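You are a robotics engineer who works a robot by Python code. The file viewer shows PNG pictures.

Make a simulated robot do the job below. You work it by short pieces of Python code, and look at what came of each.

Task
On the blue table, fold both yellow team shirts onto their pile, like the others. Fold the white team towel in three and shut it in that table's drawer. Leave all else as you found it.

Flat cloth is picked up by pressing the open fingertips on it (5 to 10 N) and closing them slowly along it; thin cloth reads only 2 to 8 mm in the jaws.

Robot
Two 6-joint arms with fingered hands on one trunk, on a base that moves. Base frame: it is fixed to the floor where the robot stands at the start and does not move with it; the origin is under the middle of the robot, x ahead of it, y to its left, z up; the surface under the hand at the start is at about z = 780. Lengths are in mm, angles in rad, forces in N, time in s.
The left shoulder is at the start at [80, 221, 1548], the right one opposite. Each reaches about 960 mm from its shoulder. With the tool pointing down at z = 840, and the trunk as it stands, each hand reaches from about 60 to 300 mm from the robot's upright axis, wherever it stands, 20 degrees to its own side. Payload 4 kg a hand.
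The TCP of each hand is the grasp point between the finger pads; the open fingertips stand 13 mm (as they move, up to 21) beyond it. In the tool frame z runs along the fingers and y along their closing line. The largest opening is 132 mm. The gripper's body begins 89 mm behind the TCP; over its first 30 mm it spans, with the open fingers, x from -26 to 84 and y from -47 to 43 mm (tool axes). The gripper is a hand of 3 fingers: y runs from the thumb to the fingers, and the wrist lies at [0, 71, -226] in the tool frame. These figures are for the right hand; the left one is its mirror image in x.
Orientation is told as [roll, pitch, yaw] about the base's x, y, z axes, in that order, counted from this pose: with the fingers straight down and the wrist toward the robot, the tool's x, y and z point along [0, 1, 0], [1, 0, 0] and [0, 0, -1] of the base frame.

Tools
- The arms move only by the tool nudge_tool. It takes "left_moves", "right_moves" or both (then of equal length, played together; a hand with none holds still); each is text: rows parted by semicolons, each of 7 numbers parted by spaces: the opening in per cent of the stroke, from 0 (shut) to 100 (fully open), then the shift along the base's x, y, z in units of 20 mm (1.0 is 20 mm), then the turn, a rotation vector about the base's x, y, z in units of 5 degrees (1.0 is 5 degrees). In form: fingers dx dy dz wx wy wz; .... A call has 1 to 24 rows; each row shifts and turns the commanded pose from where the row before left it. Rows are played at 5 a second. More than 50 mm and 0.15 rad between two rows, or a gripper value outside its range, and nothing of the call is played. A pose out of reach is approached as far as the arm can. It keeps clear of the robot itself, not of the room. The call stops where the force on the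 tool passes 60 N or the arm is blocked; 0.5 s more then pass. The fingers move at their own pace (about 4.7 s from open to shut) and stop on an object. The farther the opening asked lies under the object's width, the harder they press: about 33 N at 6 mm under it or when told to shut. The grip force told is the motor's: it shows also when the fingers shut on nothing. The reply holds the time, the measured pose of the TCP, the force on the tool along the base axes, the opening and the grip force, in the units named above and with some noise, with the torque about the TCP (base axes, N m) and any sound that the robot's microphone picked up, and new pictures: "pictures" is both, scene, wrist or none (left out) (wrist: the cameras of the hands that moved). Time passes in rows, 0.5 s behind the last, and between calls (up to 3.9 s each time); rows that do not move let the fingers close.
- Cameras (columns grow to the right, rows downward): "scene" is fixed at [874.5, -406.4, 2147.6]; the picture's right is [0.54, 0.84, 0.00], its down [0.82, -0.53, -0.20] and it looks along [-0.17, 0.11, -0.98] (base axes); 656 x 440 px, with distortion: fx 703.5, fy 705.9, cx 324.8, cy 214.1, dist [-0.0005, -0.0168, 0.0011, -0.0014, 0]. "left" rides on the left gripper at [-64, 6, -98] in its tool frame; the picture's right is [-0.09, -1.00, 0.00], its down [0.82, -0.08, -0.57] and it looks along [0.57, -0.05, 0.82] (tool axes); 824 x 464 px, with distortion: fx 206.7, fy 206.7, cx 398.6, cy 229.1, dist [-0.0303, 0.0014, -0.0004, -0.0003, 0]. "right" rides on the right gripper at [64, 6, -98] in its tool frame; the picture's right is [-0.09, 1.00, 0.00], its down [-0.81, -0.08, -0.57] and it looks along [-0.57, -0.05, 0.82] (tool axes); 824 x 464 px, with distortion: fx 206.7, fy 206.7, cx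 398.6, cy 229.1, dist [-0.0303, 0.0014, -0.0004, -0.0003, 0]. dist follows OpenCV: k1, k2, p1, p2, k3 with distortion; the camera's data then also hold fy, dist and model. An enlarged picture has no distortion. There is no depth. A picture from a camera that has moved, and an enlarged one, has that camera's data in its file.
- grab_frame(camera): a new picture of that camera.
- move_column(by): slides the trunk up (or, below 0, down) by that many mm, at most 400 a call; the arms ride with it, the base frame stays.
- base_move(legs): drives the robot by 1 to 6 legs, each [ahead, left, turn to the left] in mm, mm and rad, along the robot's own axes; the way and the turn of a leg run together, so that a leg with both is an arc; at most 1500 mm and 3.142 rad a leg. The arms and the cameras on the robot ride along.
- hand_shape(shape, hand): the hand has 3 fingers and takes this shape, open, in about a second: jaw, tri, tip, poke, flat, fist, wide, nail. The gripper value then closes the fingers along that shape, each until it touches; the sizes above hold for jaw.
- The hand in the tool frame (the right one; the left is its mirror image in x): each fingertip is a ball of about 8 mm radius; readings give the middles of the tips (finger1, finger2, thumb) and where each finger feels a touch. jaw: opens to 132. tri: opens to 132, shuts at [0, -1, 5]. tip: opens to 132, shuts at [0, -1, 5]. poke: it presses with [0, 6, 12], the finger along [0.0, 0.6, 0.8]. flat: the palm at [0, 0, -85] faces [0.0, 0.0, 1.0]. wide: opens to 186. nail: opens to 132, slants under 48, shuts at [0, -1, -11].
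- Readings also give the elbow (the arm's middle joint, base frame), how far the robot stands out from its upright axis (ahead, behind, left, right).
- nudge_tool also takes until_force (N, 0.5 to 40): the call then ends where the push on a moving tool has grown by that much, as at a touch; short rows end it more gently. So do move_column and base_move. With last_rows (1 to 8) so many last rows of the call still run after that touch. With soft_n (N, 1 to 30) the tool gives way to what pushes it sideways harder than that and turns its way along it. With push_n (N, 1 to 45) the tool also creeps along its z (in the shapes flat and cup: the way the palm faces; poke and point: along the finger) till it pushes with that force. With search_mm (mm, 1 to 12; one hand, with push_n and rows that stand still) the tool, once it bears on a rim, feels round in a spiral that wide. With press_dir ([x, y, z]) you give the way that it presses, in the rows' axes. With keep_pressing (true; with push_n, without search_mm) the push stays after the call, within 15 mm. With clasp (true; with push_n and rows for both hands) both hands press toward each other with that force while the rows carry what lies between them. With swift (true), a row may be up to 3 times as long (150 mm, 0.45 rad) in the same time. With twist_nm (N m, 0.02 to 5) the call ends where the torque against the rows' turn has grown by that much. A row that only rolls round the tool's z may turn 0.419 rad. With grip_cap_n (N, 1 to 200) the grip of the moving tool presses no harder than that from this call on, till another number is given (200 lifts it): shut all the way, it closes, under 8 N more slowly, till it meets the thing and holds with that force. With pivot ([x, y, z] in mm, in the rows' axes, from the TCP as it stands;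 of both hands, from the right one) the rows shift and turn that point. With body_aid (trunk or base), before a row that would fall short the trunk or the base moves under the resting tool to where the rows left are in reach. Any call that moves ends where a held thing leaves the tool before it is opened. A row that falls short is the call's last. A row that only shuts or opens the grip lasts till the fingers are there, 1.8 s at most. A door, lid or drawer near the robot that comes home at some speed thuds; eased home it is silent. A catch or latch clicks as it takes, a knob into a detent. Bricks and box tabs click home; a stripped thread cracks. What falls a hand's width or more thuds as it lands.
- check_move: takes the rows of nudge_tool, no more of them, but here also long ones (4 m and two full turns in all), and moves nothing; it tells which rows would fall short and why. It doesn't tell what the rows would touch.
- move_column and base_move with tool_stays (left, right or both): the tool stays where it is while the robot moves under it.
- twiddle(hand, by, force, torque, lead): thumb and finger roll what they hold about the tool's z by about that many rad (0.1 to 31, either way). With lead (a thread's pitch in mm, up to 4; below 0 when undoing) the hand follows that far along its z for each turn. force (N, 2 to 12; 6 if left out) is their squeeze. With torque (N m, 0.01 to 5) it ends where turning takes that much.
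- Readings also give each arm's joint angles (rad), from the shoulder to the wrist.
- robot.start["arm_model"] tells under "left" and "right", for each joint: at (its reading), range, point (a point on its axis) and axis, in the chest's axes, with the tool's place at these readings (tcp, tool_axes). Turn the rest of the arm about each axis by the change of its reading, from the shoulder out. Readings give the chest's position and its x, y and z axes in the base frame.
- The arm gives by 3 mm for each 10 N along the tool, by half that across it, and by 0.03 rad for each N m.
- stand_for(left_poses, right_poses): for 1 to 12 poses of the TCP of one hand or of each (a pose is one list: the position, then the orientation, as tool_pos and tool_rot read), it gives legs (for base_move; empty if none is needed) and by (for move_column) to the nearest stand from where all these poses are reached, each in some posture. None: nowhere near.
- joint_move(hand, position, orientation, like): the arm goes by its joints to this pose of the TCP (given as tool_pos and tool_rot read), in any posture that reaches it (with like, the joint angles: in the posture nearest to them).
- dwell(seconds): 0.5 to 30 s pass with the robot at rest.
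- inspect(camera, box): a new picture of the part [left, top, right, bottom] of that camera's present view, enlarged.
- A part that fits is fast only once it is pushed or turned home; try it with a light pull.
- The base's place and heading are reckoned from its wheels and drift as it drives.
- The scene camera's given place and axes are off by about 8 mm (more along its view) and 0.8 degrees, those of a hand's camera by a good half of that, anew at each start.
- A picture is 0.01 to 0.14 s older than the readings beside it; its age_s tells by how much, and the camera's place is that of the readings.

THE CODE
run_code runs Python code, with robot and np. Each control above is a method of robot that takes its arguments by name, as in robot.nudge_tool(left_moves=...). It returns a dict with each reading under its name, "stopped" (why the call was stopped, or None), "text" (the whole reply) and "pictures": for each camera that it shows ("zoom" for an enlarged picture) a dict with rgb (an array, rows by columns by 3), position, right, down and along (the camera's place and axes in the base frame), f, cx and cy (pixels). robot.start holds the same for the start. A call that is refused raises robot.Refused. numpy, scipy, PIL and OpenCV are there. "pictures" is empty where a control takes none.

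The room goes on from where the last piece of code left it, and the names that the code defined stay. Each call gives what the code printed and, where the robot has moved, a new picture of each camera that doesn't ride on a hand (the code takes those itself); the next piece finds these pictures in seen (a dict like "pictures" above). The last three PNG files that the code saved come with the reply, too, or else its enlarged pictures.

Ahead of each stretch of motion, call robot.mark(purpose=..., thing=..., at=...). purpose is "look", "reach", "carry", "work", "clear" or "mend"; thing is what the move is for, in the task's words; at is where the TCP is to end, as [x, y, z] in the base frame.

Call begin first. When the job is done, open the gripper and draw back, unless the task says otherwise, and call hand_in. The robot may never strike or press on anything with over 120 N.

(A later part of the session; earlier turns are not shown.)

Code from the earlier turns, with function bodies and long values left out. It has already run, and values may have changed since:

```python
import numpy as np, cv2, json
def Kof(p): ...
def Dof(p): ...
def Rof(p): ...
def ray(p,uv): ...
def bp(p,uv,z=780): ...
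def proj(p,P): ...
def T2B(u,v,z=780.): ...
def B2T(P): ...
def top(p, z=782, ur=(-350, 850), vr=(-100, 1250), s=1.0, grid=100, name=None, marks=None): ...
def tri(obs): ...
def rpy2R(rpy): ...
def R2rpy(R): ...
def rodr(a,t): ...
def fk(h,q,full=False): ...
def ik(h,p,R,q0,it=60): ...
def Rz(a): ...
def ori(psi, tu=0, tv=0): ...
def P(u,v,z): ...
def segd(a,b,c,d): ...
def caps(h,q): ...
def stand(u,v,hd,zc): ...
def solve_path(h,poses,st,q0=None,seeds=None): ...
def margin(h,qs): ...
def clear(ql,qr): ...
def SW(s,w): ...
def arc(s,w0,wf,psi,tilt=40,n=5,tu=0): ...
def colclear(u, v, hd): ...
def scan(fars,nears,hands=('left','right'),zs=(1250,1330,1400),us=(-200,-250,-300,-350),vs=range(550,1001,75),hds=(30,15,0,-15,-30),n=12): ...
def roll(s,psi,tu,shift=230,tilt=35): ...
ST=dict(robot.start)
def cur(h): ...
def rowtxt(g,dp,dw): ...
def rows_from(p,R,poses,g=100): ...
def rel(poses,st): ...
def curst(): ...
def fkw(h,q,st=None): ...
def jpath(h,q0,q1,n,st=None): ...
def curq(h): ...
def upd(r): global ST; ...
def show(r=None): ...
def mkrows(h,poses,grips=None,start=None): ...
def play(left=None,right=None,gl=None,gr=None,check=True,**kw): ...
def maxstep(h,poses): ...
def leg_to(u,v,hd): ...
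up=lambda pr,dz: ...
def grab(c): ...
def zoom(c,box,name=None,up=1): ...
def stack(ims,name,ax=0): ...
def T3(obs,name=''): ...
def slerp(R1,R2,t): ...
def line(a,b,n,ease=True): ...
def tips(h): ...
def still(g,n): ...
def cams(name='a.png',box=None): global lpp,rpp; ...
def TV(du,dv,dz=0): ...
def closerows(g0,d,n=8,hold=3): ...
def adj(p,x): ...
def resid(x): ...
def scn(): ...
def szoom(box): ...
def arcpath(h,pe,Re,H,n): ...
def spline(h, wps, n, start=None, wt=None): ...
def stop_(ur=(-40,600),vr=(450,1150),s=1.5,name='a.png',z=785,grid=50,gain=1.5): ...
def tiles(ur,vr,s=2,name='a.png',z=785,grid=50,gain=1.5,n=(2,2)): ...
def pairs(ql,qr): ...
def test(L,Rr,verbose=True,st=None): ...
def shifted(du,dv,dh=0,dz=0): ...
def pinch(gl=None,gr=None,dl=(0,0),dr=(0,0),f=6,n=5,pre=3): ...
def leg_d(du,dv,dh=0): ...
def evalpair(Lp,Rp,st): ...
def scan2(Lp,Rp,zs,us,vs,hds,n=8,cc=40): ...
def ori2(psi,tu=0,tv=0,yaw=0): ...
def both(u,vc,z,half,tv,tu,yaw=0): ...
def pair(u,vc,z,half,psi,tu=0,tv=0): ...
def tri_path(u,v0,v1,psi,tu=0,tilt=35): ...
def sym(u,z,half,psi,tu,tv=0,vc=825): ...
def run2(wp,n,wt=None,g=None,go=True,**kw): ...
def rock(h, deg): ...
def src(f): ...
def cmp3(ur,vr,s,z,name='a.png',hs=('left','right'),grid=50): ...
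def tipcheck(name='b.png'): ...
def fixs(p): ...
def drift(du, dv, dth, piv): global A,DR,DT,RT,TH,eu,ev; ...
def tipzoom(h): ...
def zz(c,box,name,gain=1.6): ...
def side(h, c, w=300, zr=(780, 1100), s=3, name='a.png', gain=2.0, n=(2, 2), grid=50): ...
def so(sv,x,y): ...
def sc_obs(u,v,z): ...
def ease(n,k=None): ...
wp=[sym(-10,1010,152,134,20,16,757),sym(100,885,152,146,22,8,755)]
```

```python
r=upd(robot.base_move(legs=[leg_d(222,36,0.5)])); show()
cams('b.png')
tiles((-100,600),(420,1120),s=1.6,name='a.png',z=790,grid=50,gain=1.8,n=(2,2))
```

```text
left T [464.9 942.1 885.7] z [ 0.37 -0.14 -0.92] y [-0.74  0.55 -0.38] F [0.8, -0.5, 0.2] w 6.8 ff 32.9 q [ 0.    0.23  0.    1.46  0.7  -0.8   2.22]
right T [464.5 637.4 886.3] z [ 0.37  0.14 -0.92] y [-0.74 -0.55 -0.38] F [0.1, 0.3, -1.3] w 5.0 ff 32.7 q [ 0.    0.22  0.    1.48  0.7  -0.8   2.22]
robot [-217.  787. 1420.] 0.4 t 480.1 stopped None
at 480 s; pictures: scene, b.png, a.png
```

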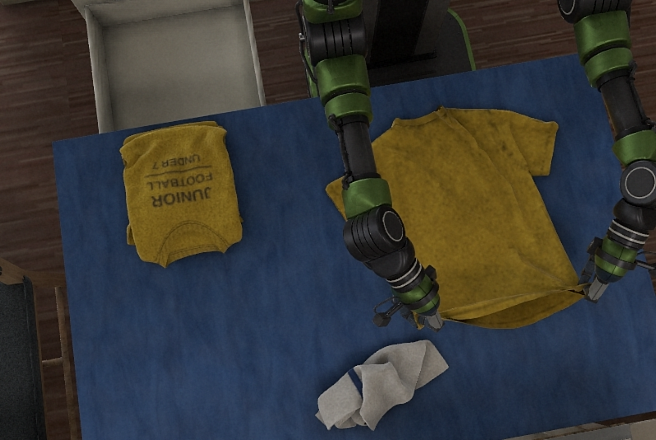

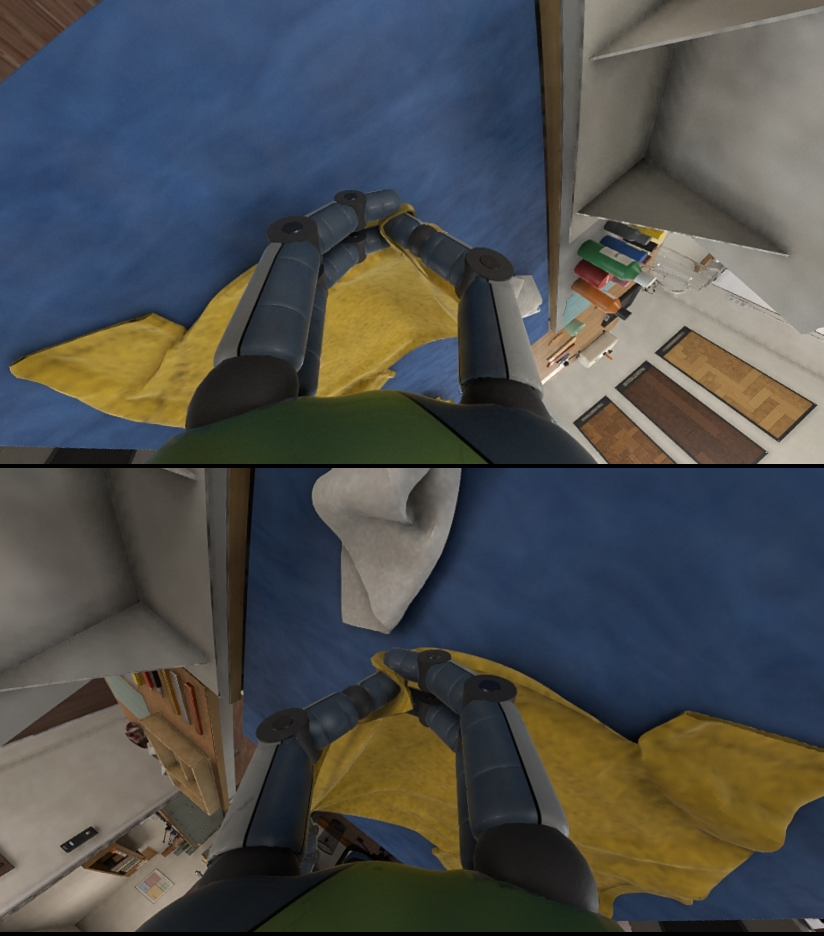

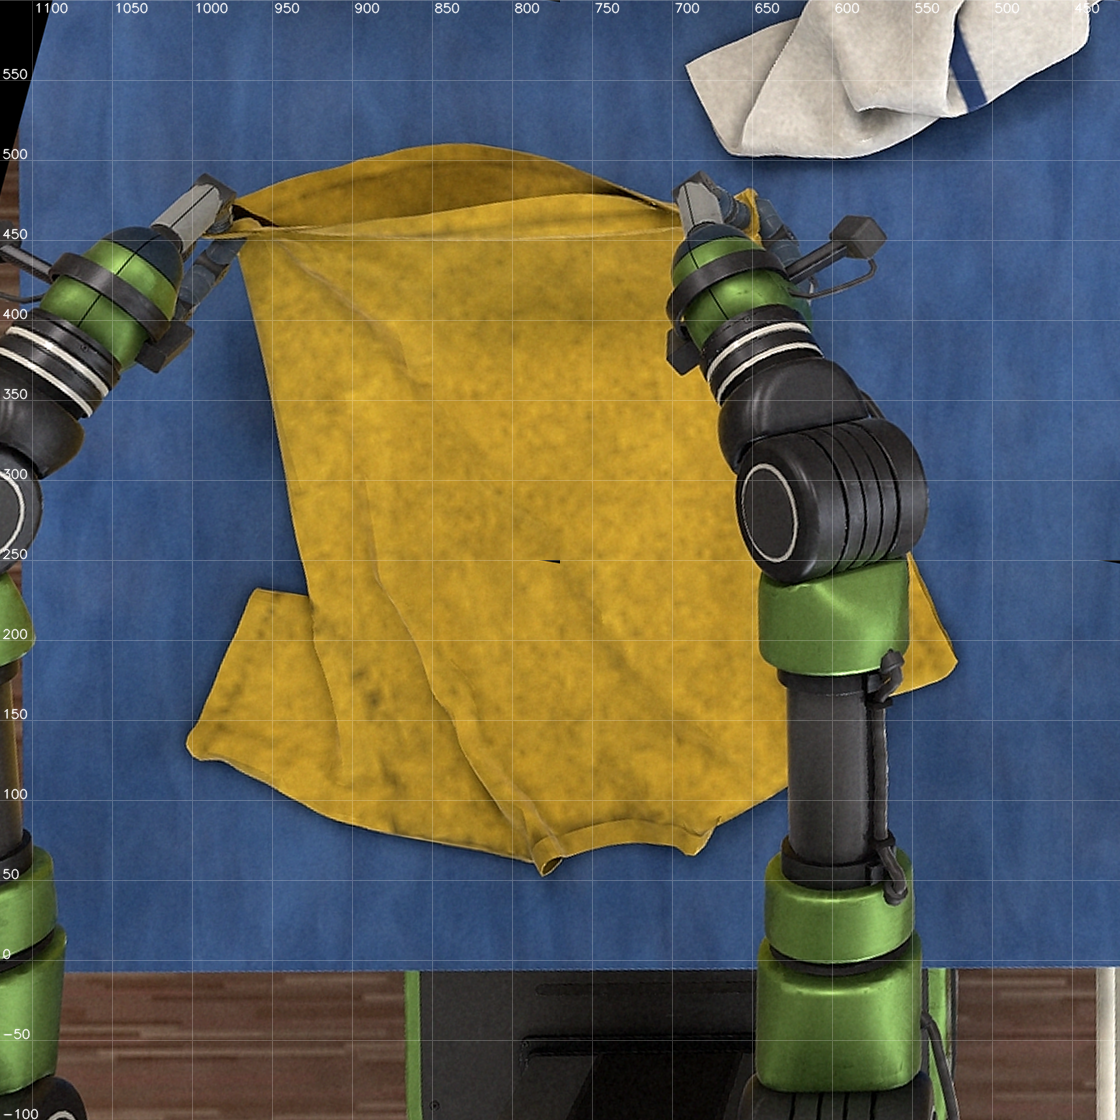

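```python
wp=[((P(505,931,815),ori2(146,12,-2)),(P(474,627,815),ori2(-146,12,2)))]
r=run2(wp,6,g=0)
zz('left',[200,100,560,400],'b.png',1.5);zz('right',[240,100,600,400],'c.png',1.5)
tiles((-20,600),(450,1100),s=1.7,name='a.png',z=790,grid=50,gain=1.8,n=(2,2))
```

```text
err 0.0 0.4 clear 203 108 margins [1.8  1.42 0.91 2.18 1.22 0.75] [1.85 1.4  1.1  2.17 1.22 0.74]
left T [505.3 930.8 814.2] z [ 0.21 -0.04 -0.98] y [-0.81  0.56 -0.2 ] F [0.1, 0.5, 0.4] w 6.7 ff 32.7 q [-0.06  0.47  0.    0.98  0.58 -0.69  2.26]
right T [473.8 627.3 814.6] z [ 0.21  0.04 -0.98] y [-0.81 -0.56 -0.19] F [-0.4, 0.0, 0.4] w 5.0 ff 33.0 q [-0.02  0.35  0.    1.16  0.57 -0.77  2.27]
robot [-217.  787. 1420.] 0.4 t 482.2 stopped None
   left joints allow a turn about the tool's z of [1.047, -0.349]
   right joints allow a turn about the tool's z of [0.349, -1.745]
   stops so far 1
at 482 s; pictures: scene, b.png, c.png, a.png
```

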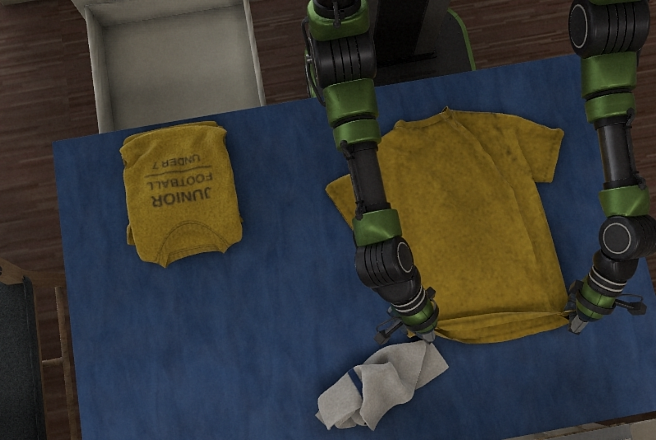

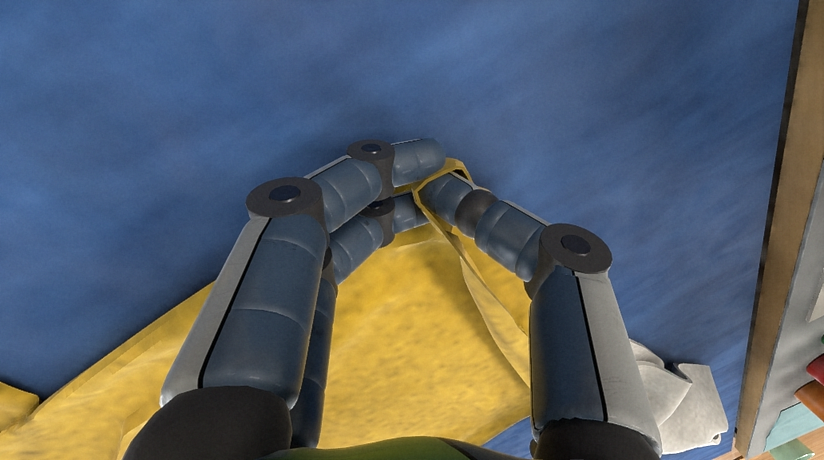

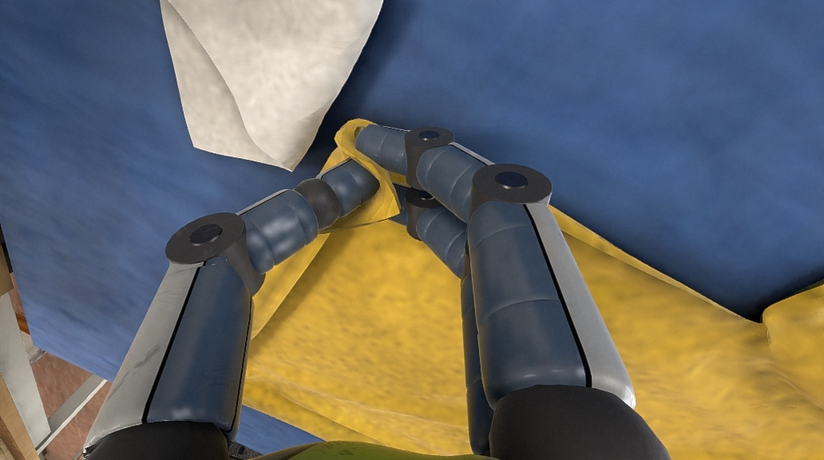

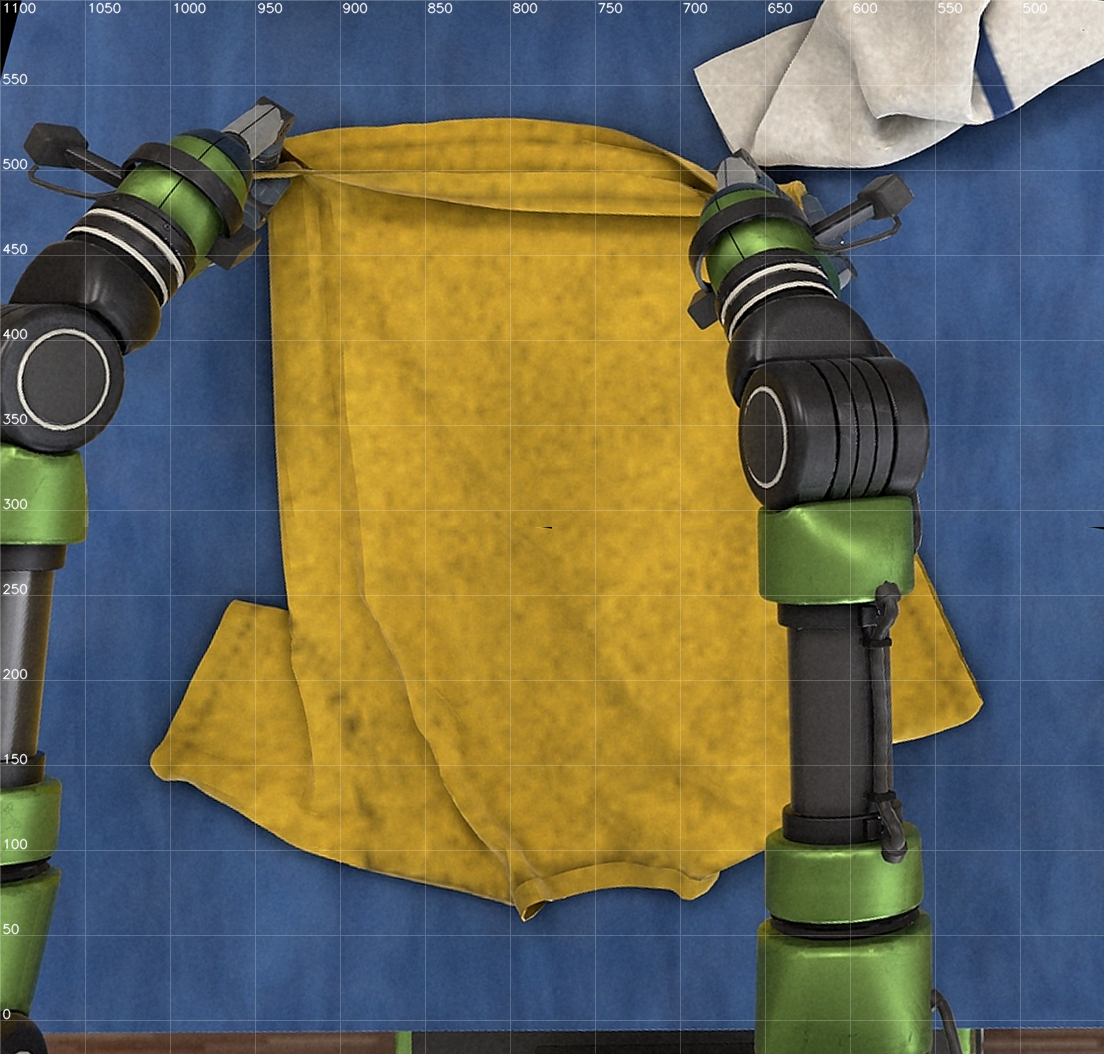

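```python
wl=[(P(512,934,811),ori2(146,12,-2)),(P(526,944,826),ori2(144,12,-2)),(P(505,975,885),ori2(135,10,0)),(P(205,1020,900),ori2(110,4,0))]
wr=[(P(478,625,812),ori2(-146,12,2)),(P(484,618,834),ori2(-144,12,2)),(P(465,585,890),ori2(-135,10,0)),(P(235,505,900),ori2(-110,4,0))]
L=spline('left',wl,20,wt=[4,3,3,9]);Rr=spline('right',wr,20,wt=[4,3,3,9])
e=test(L,Rr); print(maxstep('left',L),maxstep('right',Rr))
if max(e[:2])<2 and e[2]>3 and maxstep('left',L)[0]<50:
    robot.mark(purpose='reach',thing='yellow team shirt 2 (cuffs)',at=list(map(float,P(195,990,800))))
    r=play(L,Rr,[8]+[16]*19,[8]+[16]*19); show()
    cams('b.png')
    tiles((-20,600),(450,1100),s=1.7,name='a.png',z=790,grid=50,gain=1.8,n=(2,2))
    tipcheck('c.png')
```

```text
err 0.3 0.3 clear 203 33 margins [1.63 1.   0.5  2.14 0.29 0.75] [1.49 1.11 0.61 2.12 0.22 0.74]
(np.float64(44.732983292648825), np.float64(0.06005908877878499)) (np.float64(33.989893052074805), np.float64(0.060059088778785026))
left T [ 204.7 1020.   900.8] z [ 0.07 -0.   -1.  ] y [-0.34  0.94 -0.02] F [0.1, 0.6, -0.7] w 21.4 ff 0.1 q [ 0.24 -0.16  0.    2.08  0.72 -1.72  1.83]
right T [235.6 505.  900.2] z [ 0.07 -0.01 -1.  ] y [-0.35 -0.94 -0.02] F [-0.1, -0.3, -0.7] w 21.8 ff 0.0 q [ 0.37 -0.05  0.    1.97  0.74 -1.78  1.74]
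robot [-217.  787. 1420.] 0.4 t 487.5 stopped None
at 487 s; pictures: scene, b.png, a.png, c.png
```

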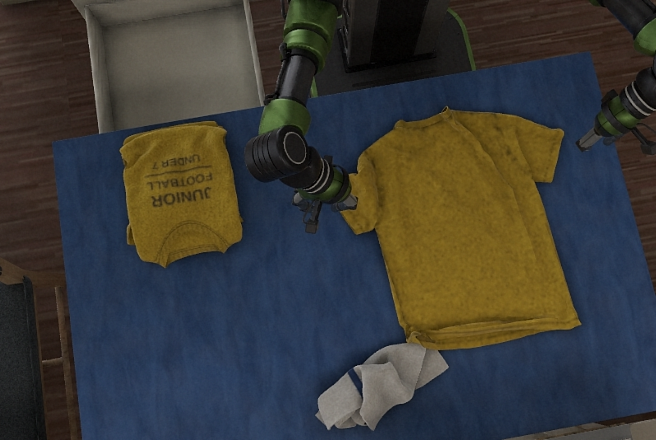

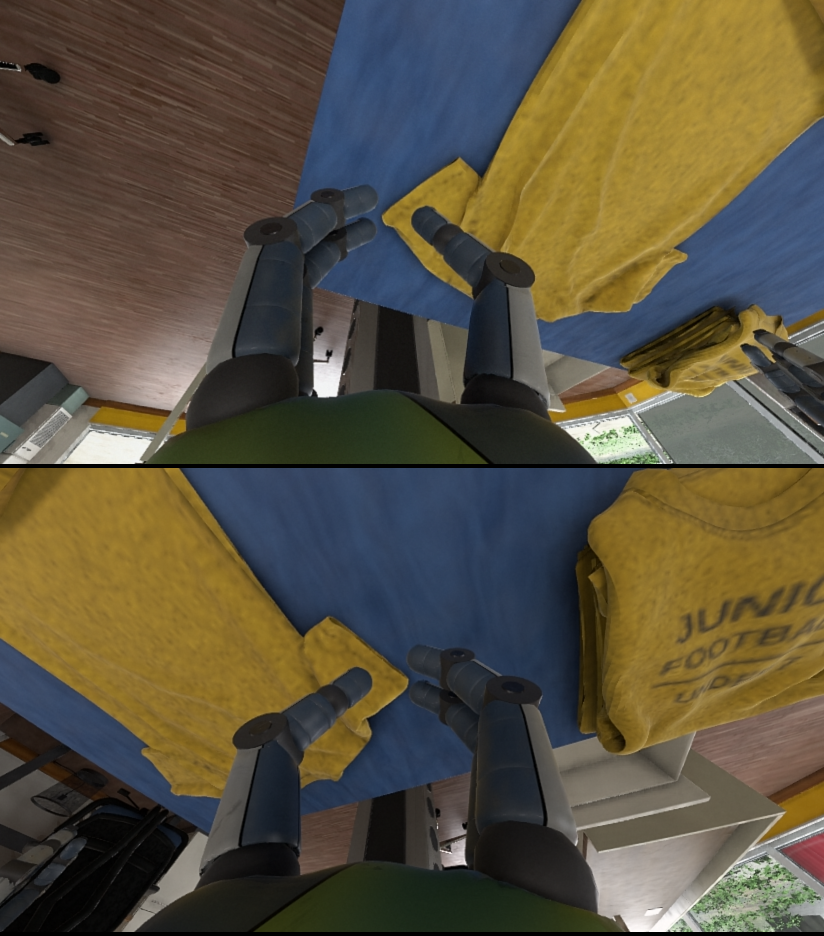

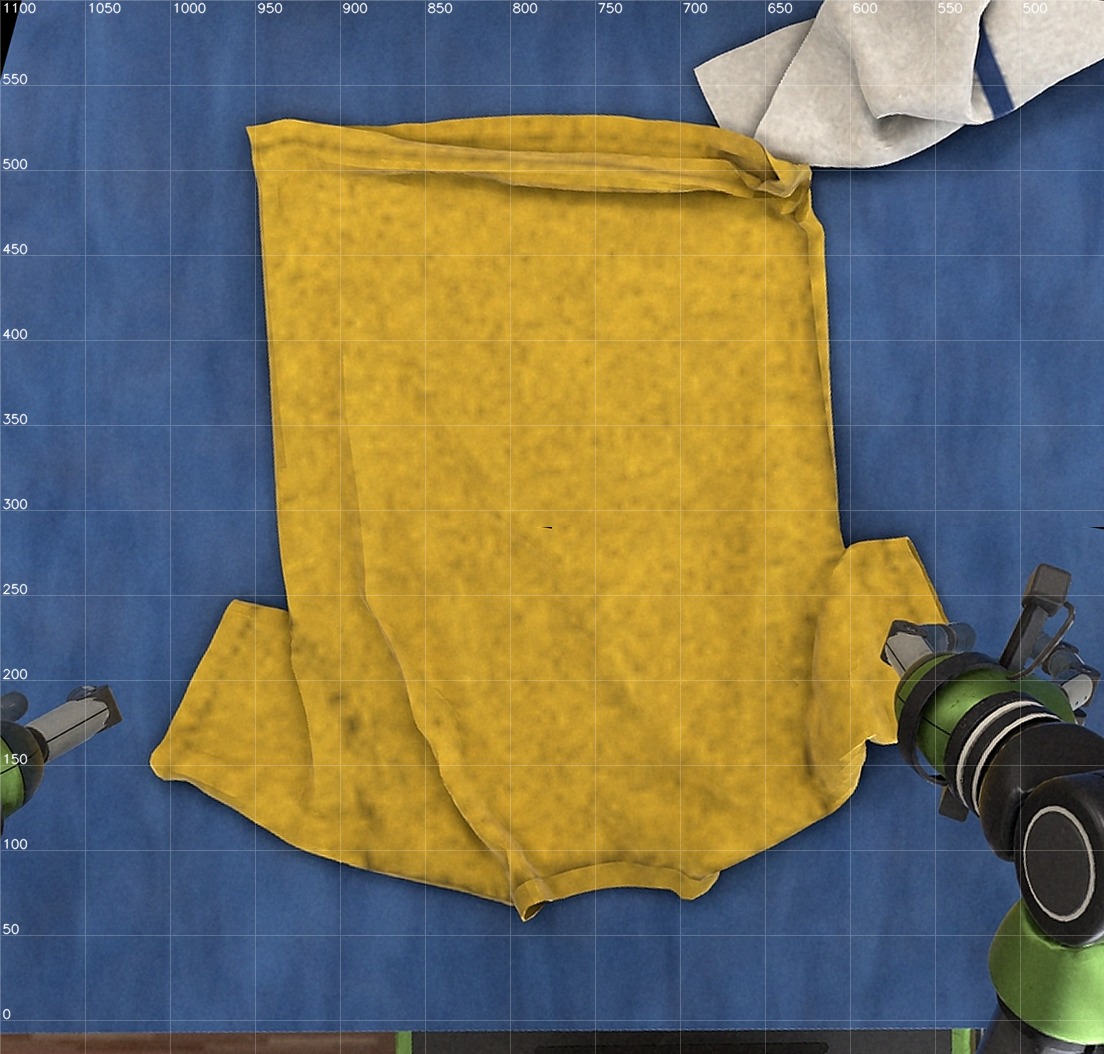

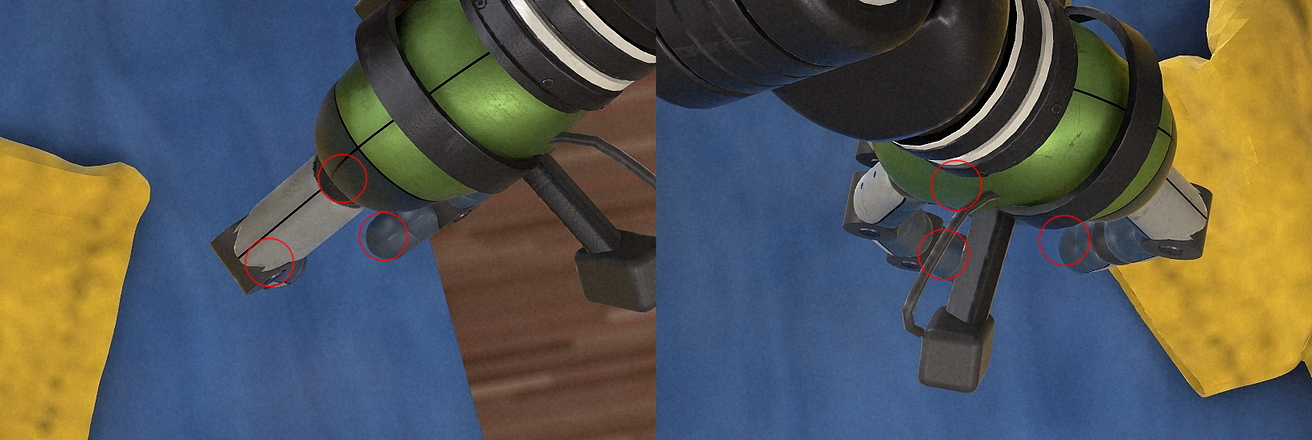

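```python
def htop(h,ur,vr,s=4,z=785,grid=20,gain=1.5):
    p=grab(h); cs=np.array([T2B(u,v,z) for u in np.linspace(*ur,3) for v in np.linspace(*vr,3)]); uv=proj(p,cs)
    box=[max(0,uv[:,0].min()),max(0,uv[:,1].min()),min(824,uv[:,0].max()),min(464,uv[:,1].max())]
    p=zoom(h,box); p['rgb']=np.clip(p['rgb'].astype(float)*gain,0,255).astype(np.uint8)
    return top(p,z=z,ur=ur,vr=vr,s=s,grid=grid)
stack([htop('left',(80,300),(880,1040)),htop('right',(80,300),(500,660))],'a.png',1)
zz('right',[270,130,430,330],'b.png',1.6)
tiles((440,560),(590,720),s=6,name='c.png',z=790,grid=20,gain=1.8,n=(1,1))
```

```text
at 487 s; pictures: a.png, b.png, c.png
```

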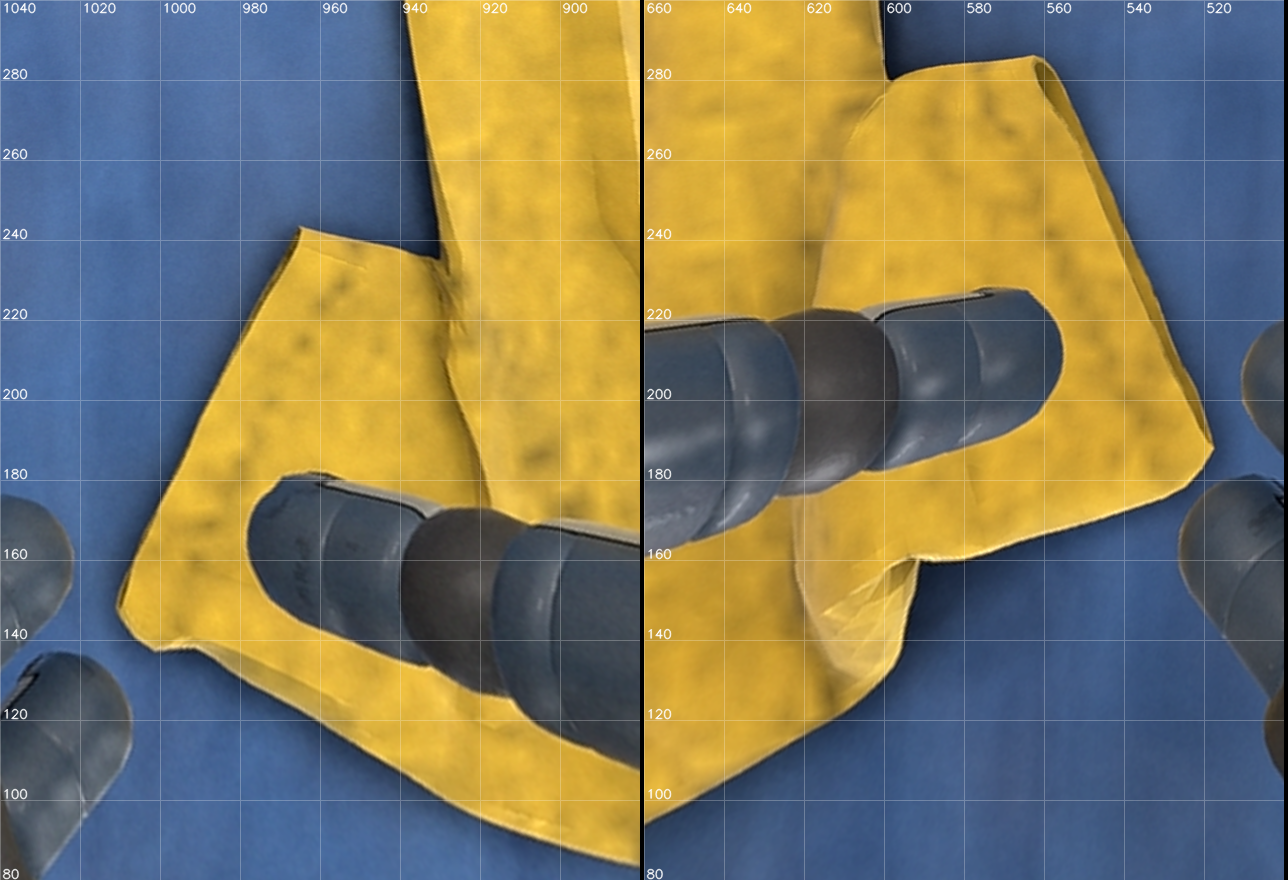

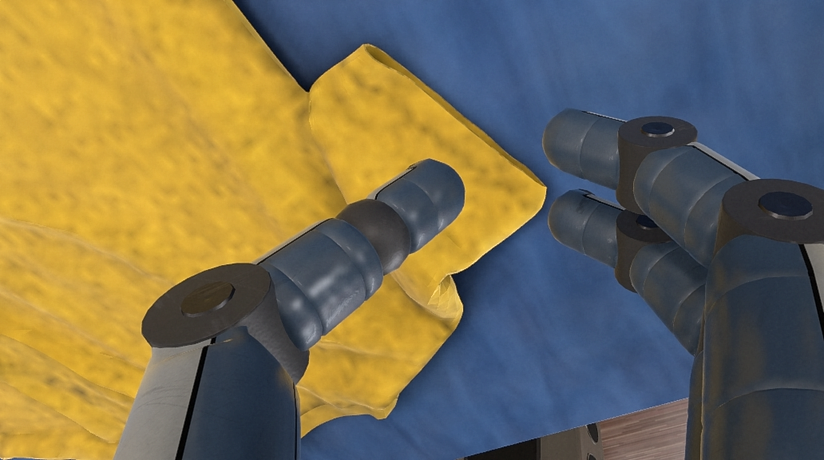

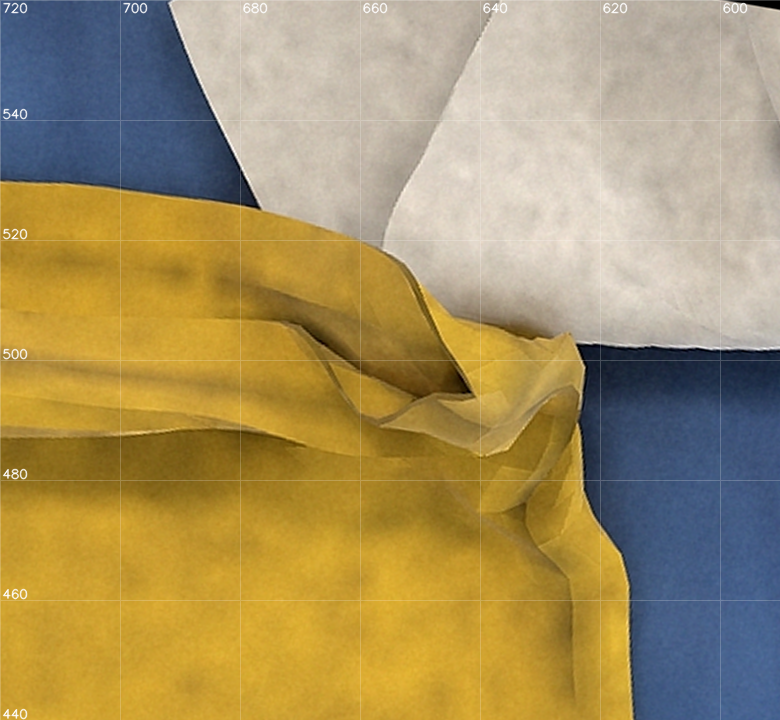

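```python
gL=(P(182,985,800),ori2(82,2)); gR=(P(219,544,800),ori2(-78,2))
L=spline('left',[up(gL,25),gL],7);Rr=spline('right',[up(gR,25),gR],7)
e=test(L,Rr)
if max(e[:2])<2:
    r=play(L,Rr,15,15); print(tips('left'),tips('right'))
    r=pinch(15,15,(0,-4),(0,4),f=6,pre=3); print(ST['left_gripper_width'],ST['right_gripper_width'])
    if min(ST['left_gripper_width'],ST['right_gripper_width'])>3.5:
        robot.mark(purpose='work',thing='yellow team shirt 2: smooth it by the cuffs',at=list(map(float,P(182,990,808))))
        r=run2([((P(182,990,808),ori2(84,2,-3)),(P(208,528,808),ori2(-84,2,3)))],5,g=0)
    tiles((-20,600),(450,1100),s=1.7,name='a.png',z=790,grid=50,gain=1.8,n=(2,2))
    cams('b.png')
```

```text
err 0.2 0.3 clear 312 33 margins [1.64 0.99 0.5  2.13 0.19 1.19] [1.51 1.11 0.61 2.12 0.08 1.29]
[[ 196.17 1001.03  796.78]
 [ 172.93 1004.95  795.1 ]
 [ 179.42  965.79  795.9 ]] [[234.17 528.87 795.79]
 [210.94 523.77 794.63]
 [214.89 562.26 796.45]]
4.7 6.1
err 0.1 0.1 clear 312 37 margins [1.68 1.01 0.79 2.12 0.21 1.63] [1.53 1.12 0.89 2.14 0.12 1.74]
left T [181.5 989.7 805.5] z [ 0.03 -0.05 -1.  ] y [ 0.11  0.99 -0.05] F [0.3, -0.2, -0.9] w 4.7 ff 33.0 q [ 0.19 -0.15  0.    1.78  0.74 -1.79  1.36]
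right T [207.8 527.6 805.4] z [ 0.04  0.05 -1.  ] y [ 0.11 -0.99 -0.05] F [-0.1, 0.6, -0.2] w 6.1 ff 33.6 q [ 0.35 -0.05  0.    1.68  0.72 -1.89  1.25]
robot [-217.  787. 1420.] 0.4 t 495.4 stopped None
   left joints allow a turn about the tool's z of [0.349, -1.571]
   right joints allow a turn about the tool's z of [1.745, -0.175]
   stops so far 1
at 496 s; pictures: scene, a.png, b.png
```

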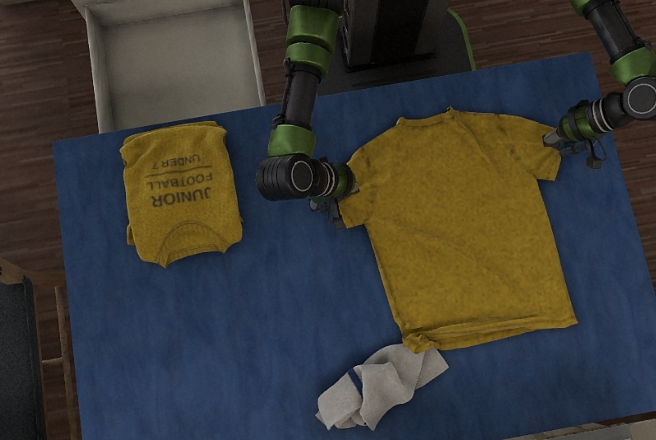

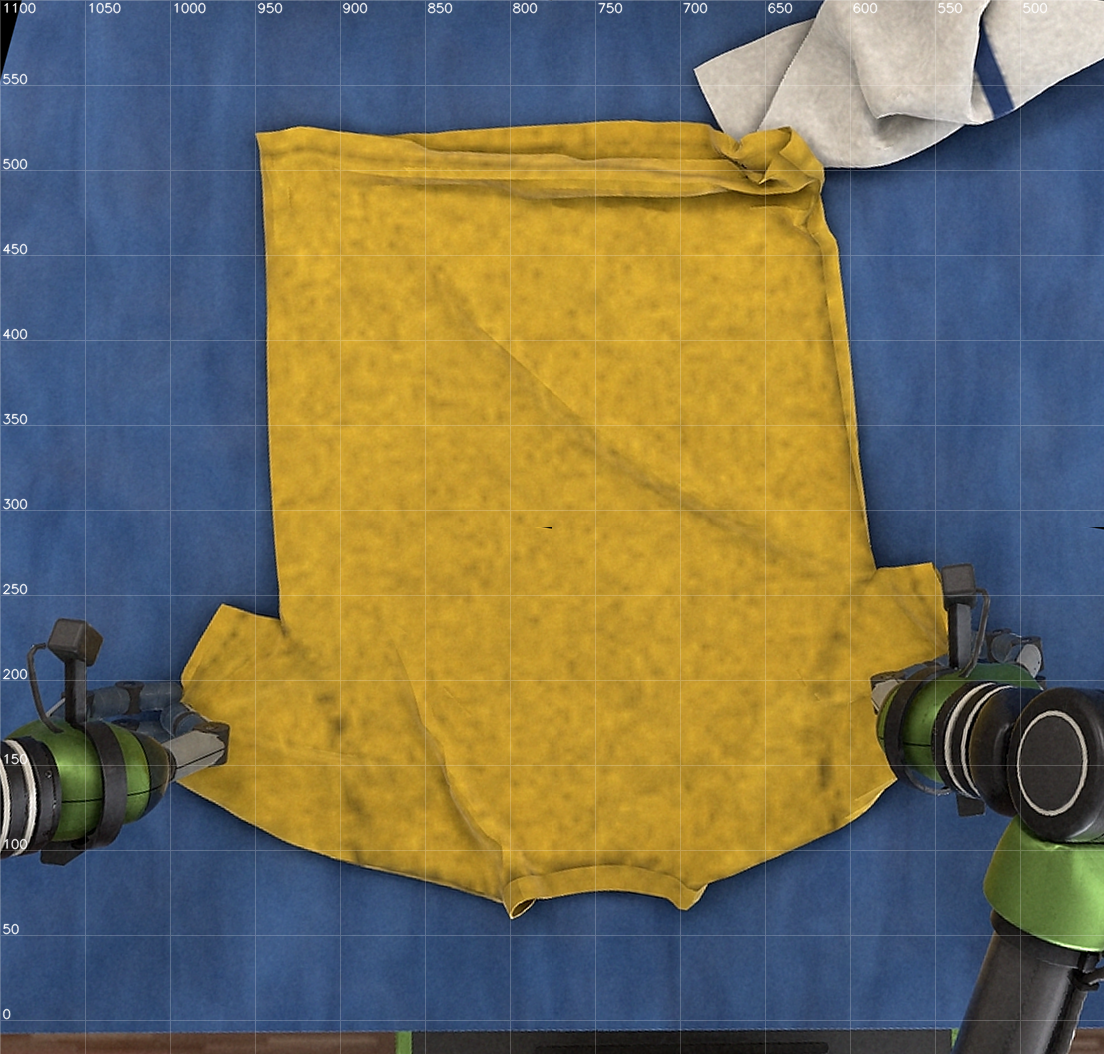

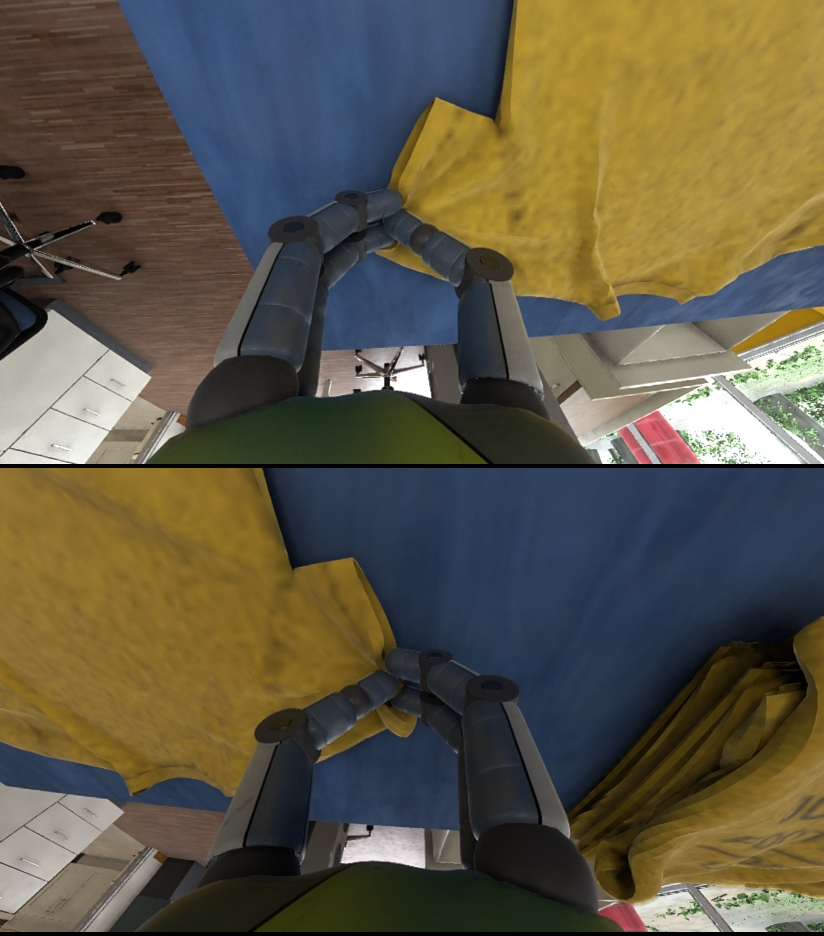

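```python
C0=np.array([251.,761.]); YW=4.5
def S(a,b,z):
    c,s=np.cos(np.radians(YW)),np.sin(np.radians(YW)); return P(C0[0]+a*c-b*s,C0[1]+a*s+b*c,z)
def toS(u,v):
    c,s=np.cos(np.radians(YW)),np.sin(np.radians(YW)); d=np.array([u,v])-C0; return np.array([d[0]*c+d[1]*s,-d[0]*s+d[1]*c]).round(1)
def oS(psi,tu=0,tv=0): return ori2(psi,tu,tv,YW)
wl=[(S(-51,210,830),oS(84,0,3)),(S(-51,104,918),oS(88,0,18)),(S(-51,12,836),oS(90,0,38)),(S(-51,-22,823),oS(90,0,38))]
L=spline('left',wl,18); e=test(L,None); print(maxstep('left',L))
if max(e[:2])<2 and e[2]>3 and e[3]>0:
    robot.mark(purpose='work',thing='yellow team shirt 2: fold the left sleeve in',at=list(map(float,S(-51,-40,820))))
    r=play(L,None,0,None); show()
    tiles((-20,600),(450,1100),s=1.7,name='a.png',z=790,grid=50,gain=1.8,n=(2,2))
    cams('b.png')
```

```text
err 0.4 0 clear 34 23 margins [1.07 1.01 0.55 2.14 0.19 0.56] [1.52 1.1  0.88 2.15 0.12 1.75]
(np.float64(26.435346416177175), np.float64(0.06323458123560069))
left T [201.5 734.3 822.5] z [-0.04  0.61 -0.79] y [-0.06  0.79  0.61] F [-1.4, 1.9, 0.8] w 4.3 ff 33.3 q [-0.81  0.32  0.    1.28  0.02 -1.56  2.45]
right T [207.9 527.2 805.2] z [ 0.04  0.05 -1.  ] y [ 0.11 -0.99 -0.05] F [-0.1, 0.2, -0.1] w 6.1 ff 32.5 q [ 0.34 -0.05  0.    1.69  0.72 -1.89  1.25]
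robot [-217.  787. 1420.] 0.4 t 500.0 stopped None
at 500 s; pictures: scene, a.png, b.png
```

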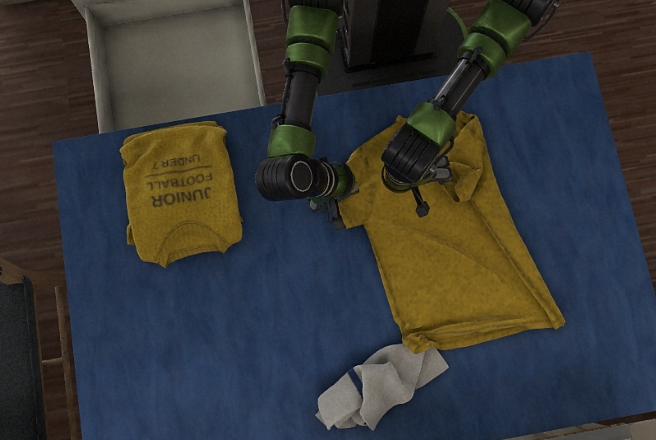

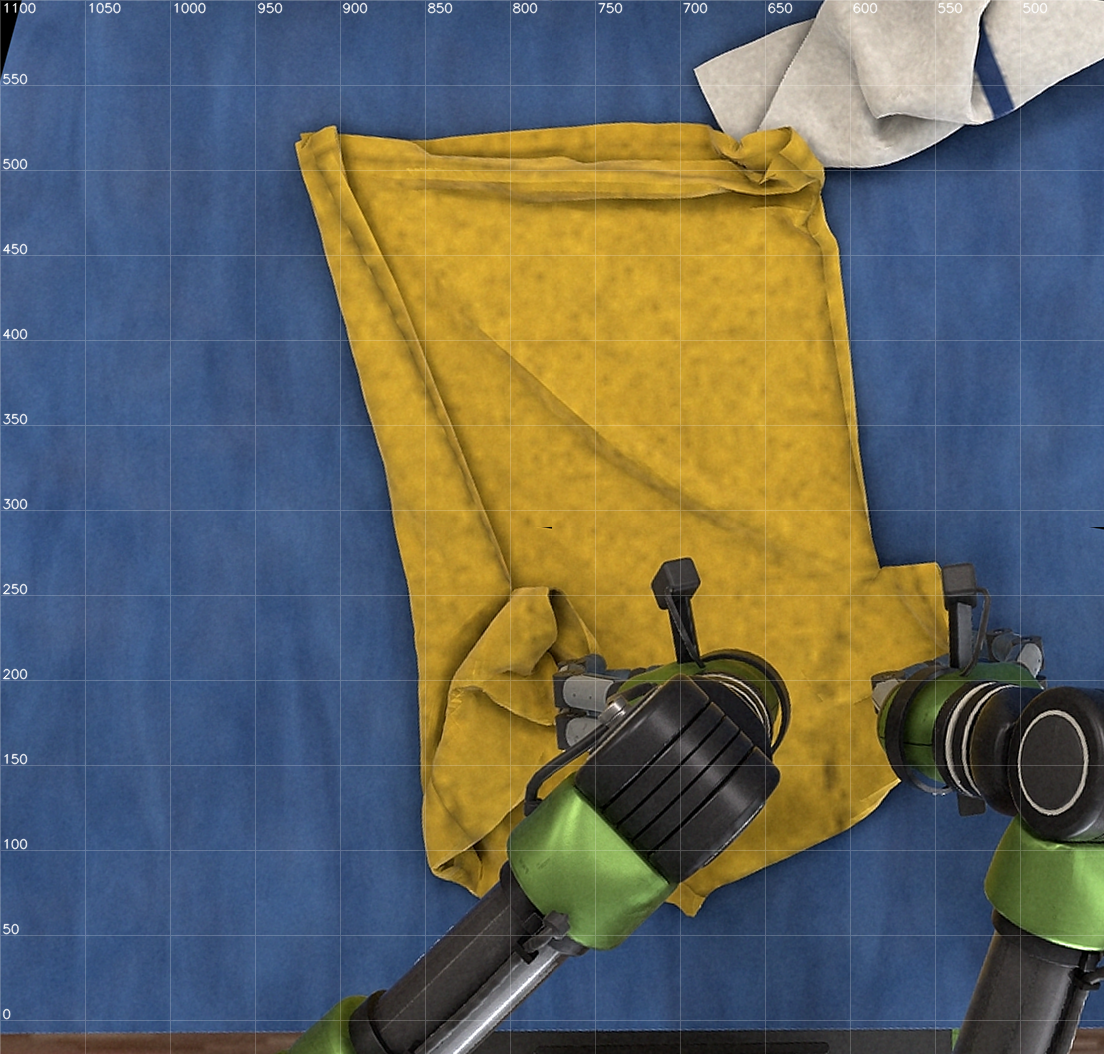

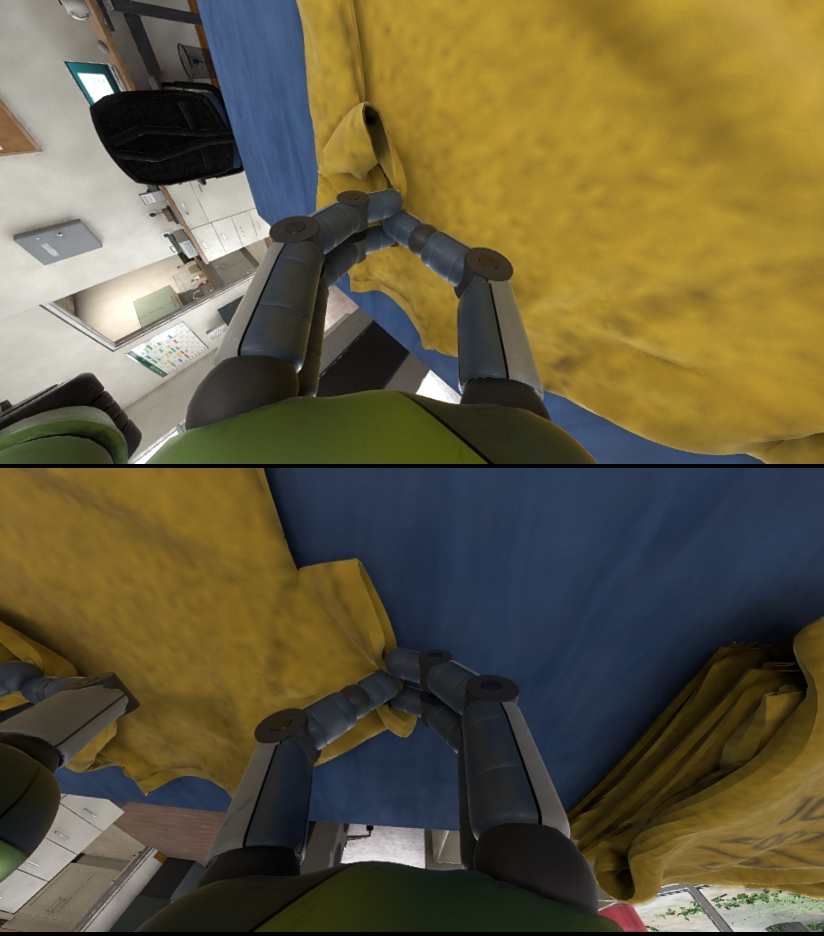

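```python
a=(S(-51,-27,821),oS(90,0,38))
hL=(P(505,915,862),oS(108,0,0))
L=[a]*3+spline('left',[(a[0]+TV(0,-12,26),oS(90,0,34)),(P(280,800,900),oS(98,0,16)),hL],15,start=a)
L+=[hL]*6
g=[0,8,15]+[15]*21
b=cur('right')
wr=[(S(-61,-206,830),oS(-86,0,-3)),(S(-61,-102,917),oS(-88,0,-18)),(S(-61,-14,836),oS(-90,0,-38)),(S(-61,14,825),oS(-90,0,-38))]
Rf=spline('right',wr,16)
Rr=[b]*8+Rf
e=test(L,Rr);print(maxstep('left',L),maxstep('right',Rr))
if max(e[:2])<2 and e[2]>3 and e[3]>0:
    robot.mark(purpose='work',thing='yellow team shirt 2: fold the right sleeve in',at=list(map(float,S(-61,20,824))))
    r=play(L,Rr,g,0); show()
    tiles((-20,600),(450,1100),s=1.7,name='a.png',z=790,grid=50,gain=1.8,n=(2,2))
    cams('b.png')
    zz('left',[300,110,560,300],'c.png',1.5)
```

```text
err 0.3 0.3 clear 27 22 margins [1.06 1.38 0.62 2.18 0.38 0.55] [1.15 1.08 0.53 2.15 0.07 0.78]
(np.float64(37.34038179329663), np.float64(0.08047617654791012)) (np.float64(29.157864275486222), np.float64(0.06472389730013665))
left T [505.9 915.7 861.9] z [ 0. -0. -1.] y [-0.39  0.92 -0.  ] F [0.5, 0.5, -0.1] w 19.3 ff 0.0 q [-0.05  0.74  0.    0.71  0.68 -1.2   1.84]
right T [189.2 770.9 825.2] z [ 0.05 -0.61 -0.79] y [ 0.06 -0.79  0.62] F [-0.9, 0.5, 1.9] w 6.1 ff 32.8 q [-0.73  0.12  0.    1.55  0.03 -1.64  2.23]
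robot [-217.  787. 1420.] 0.4 t 507.0 stopped None
at 513 s; pictures: scene, a.png, b.png, c.png
```

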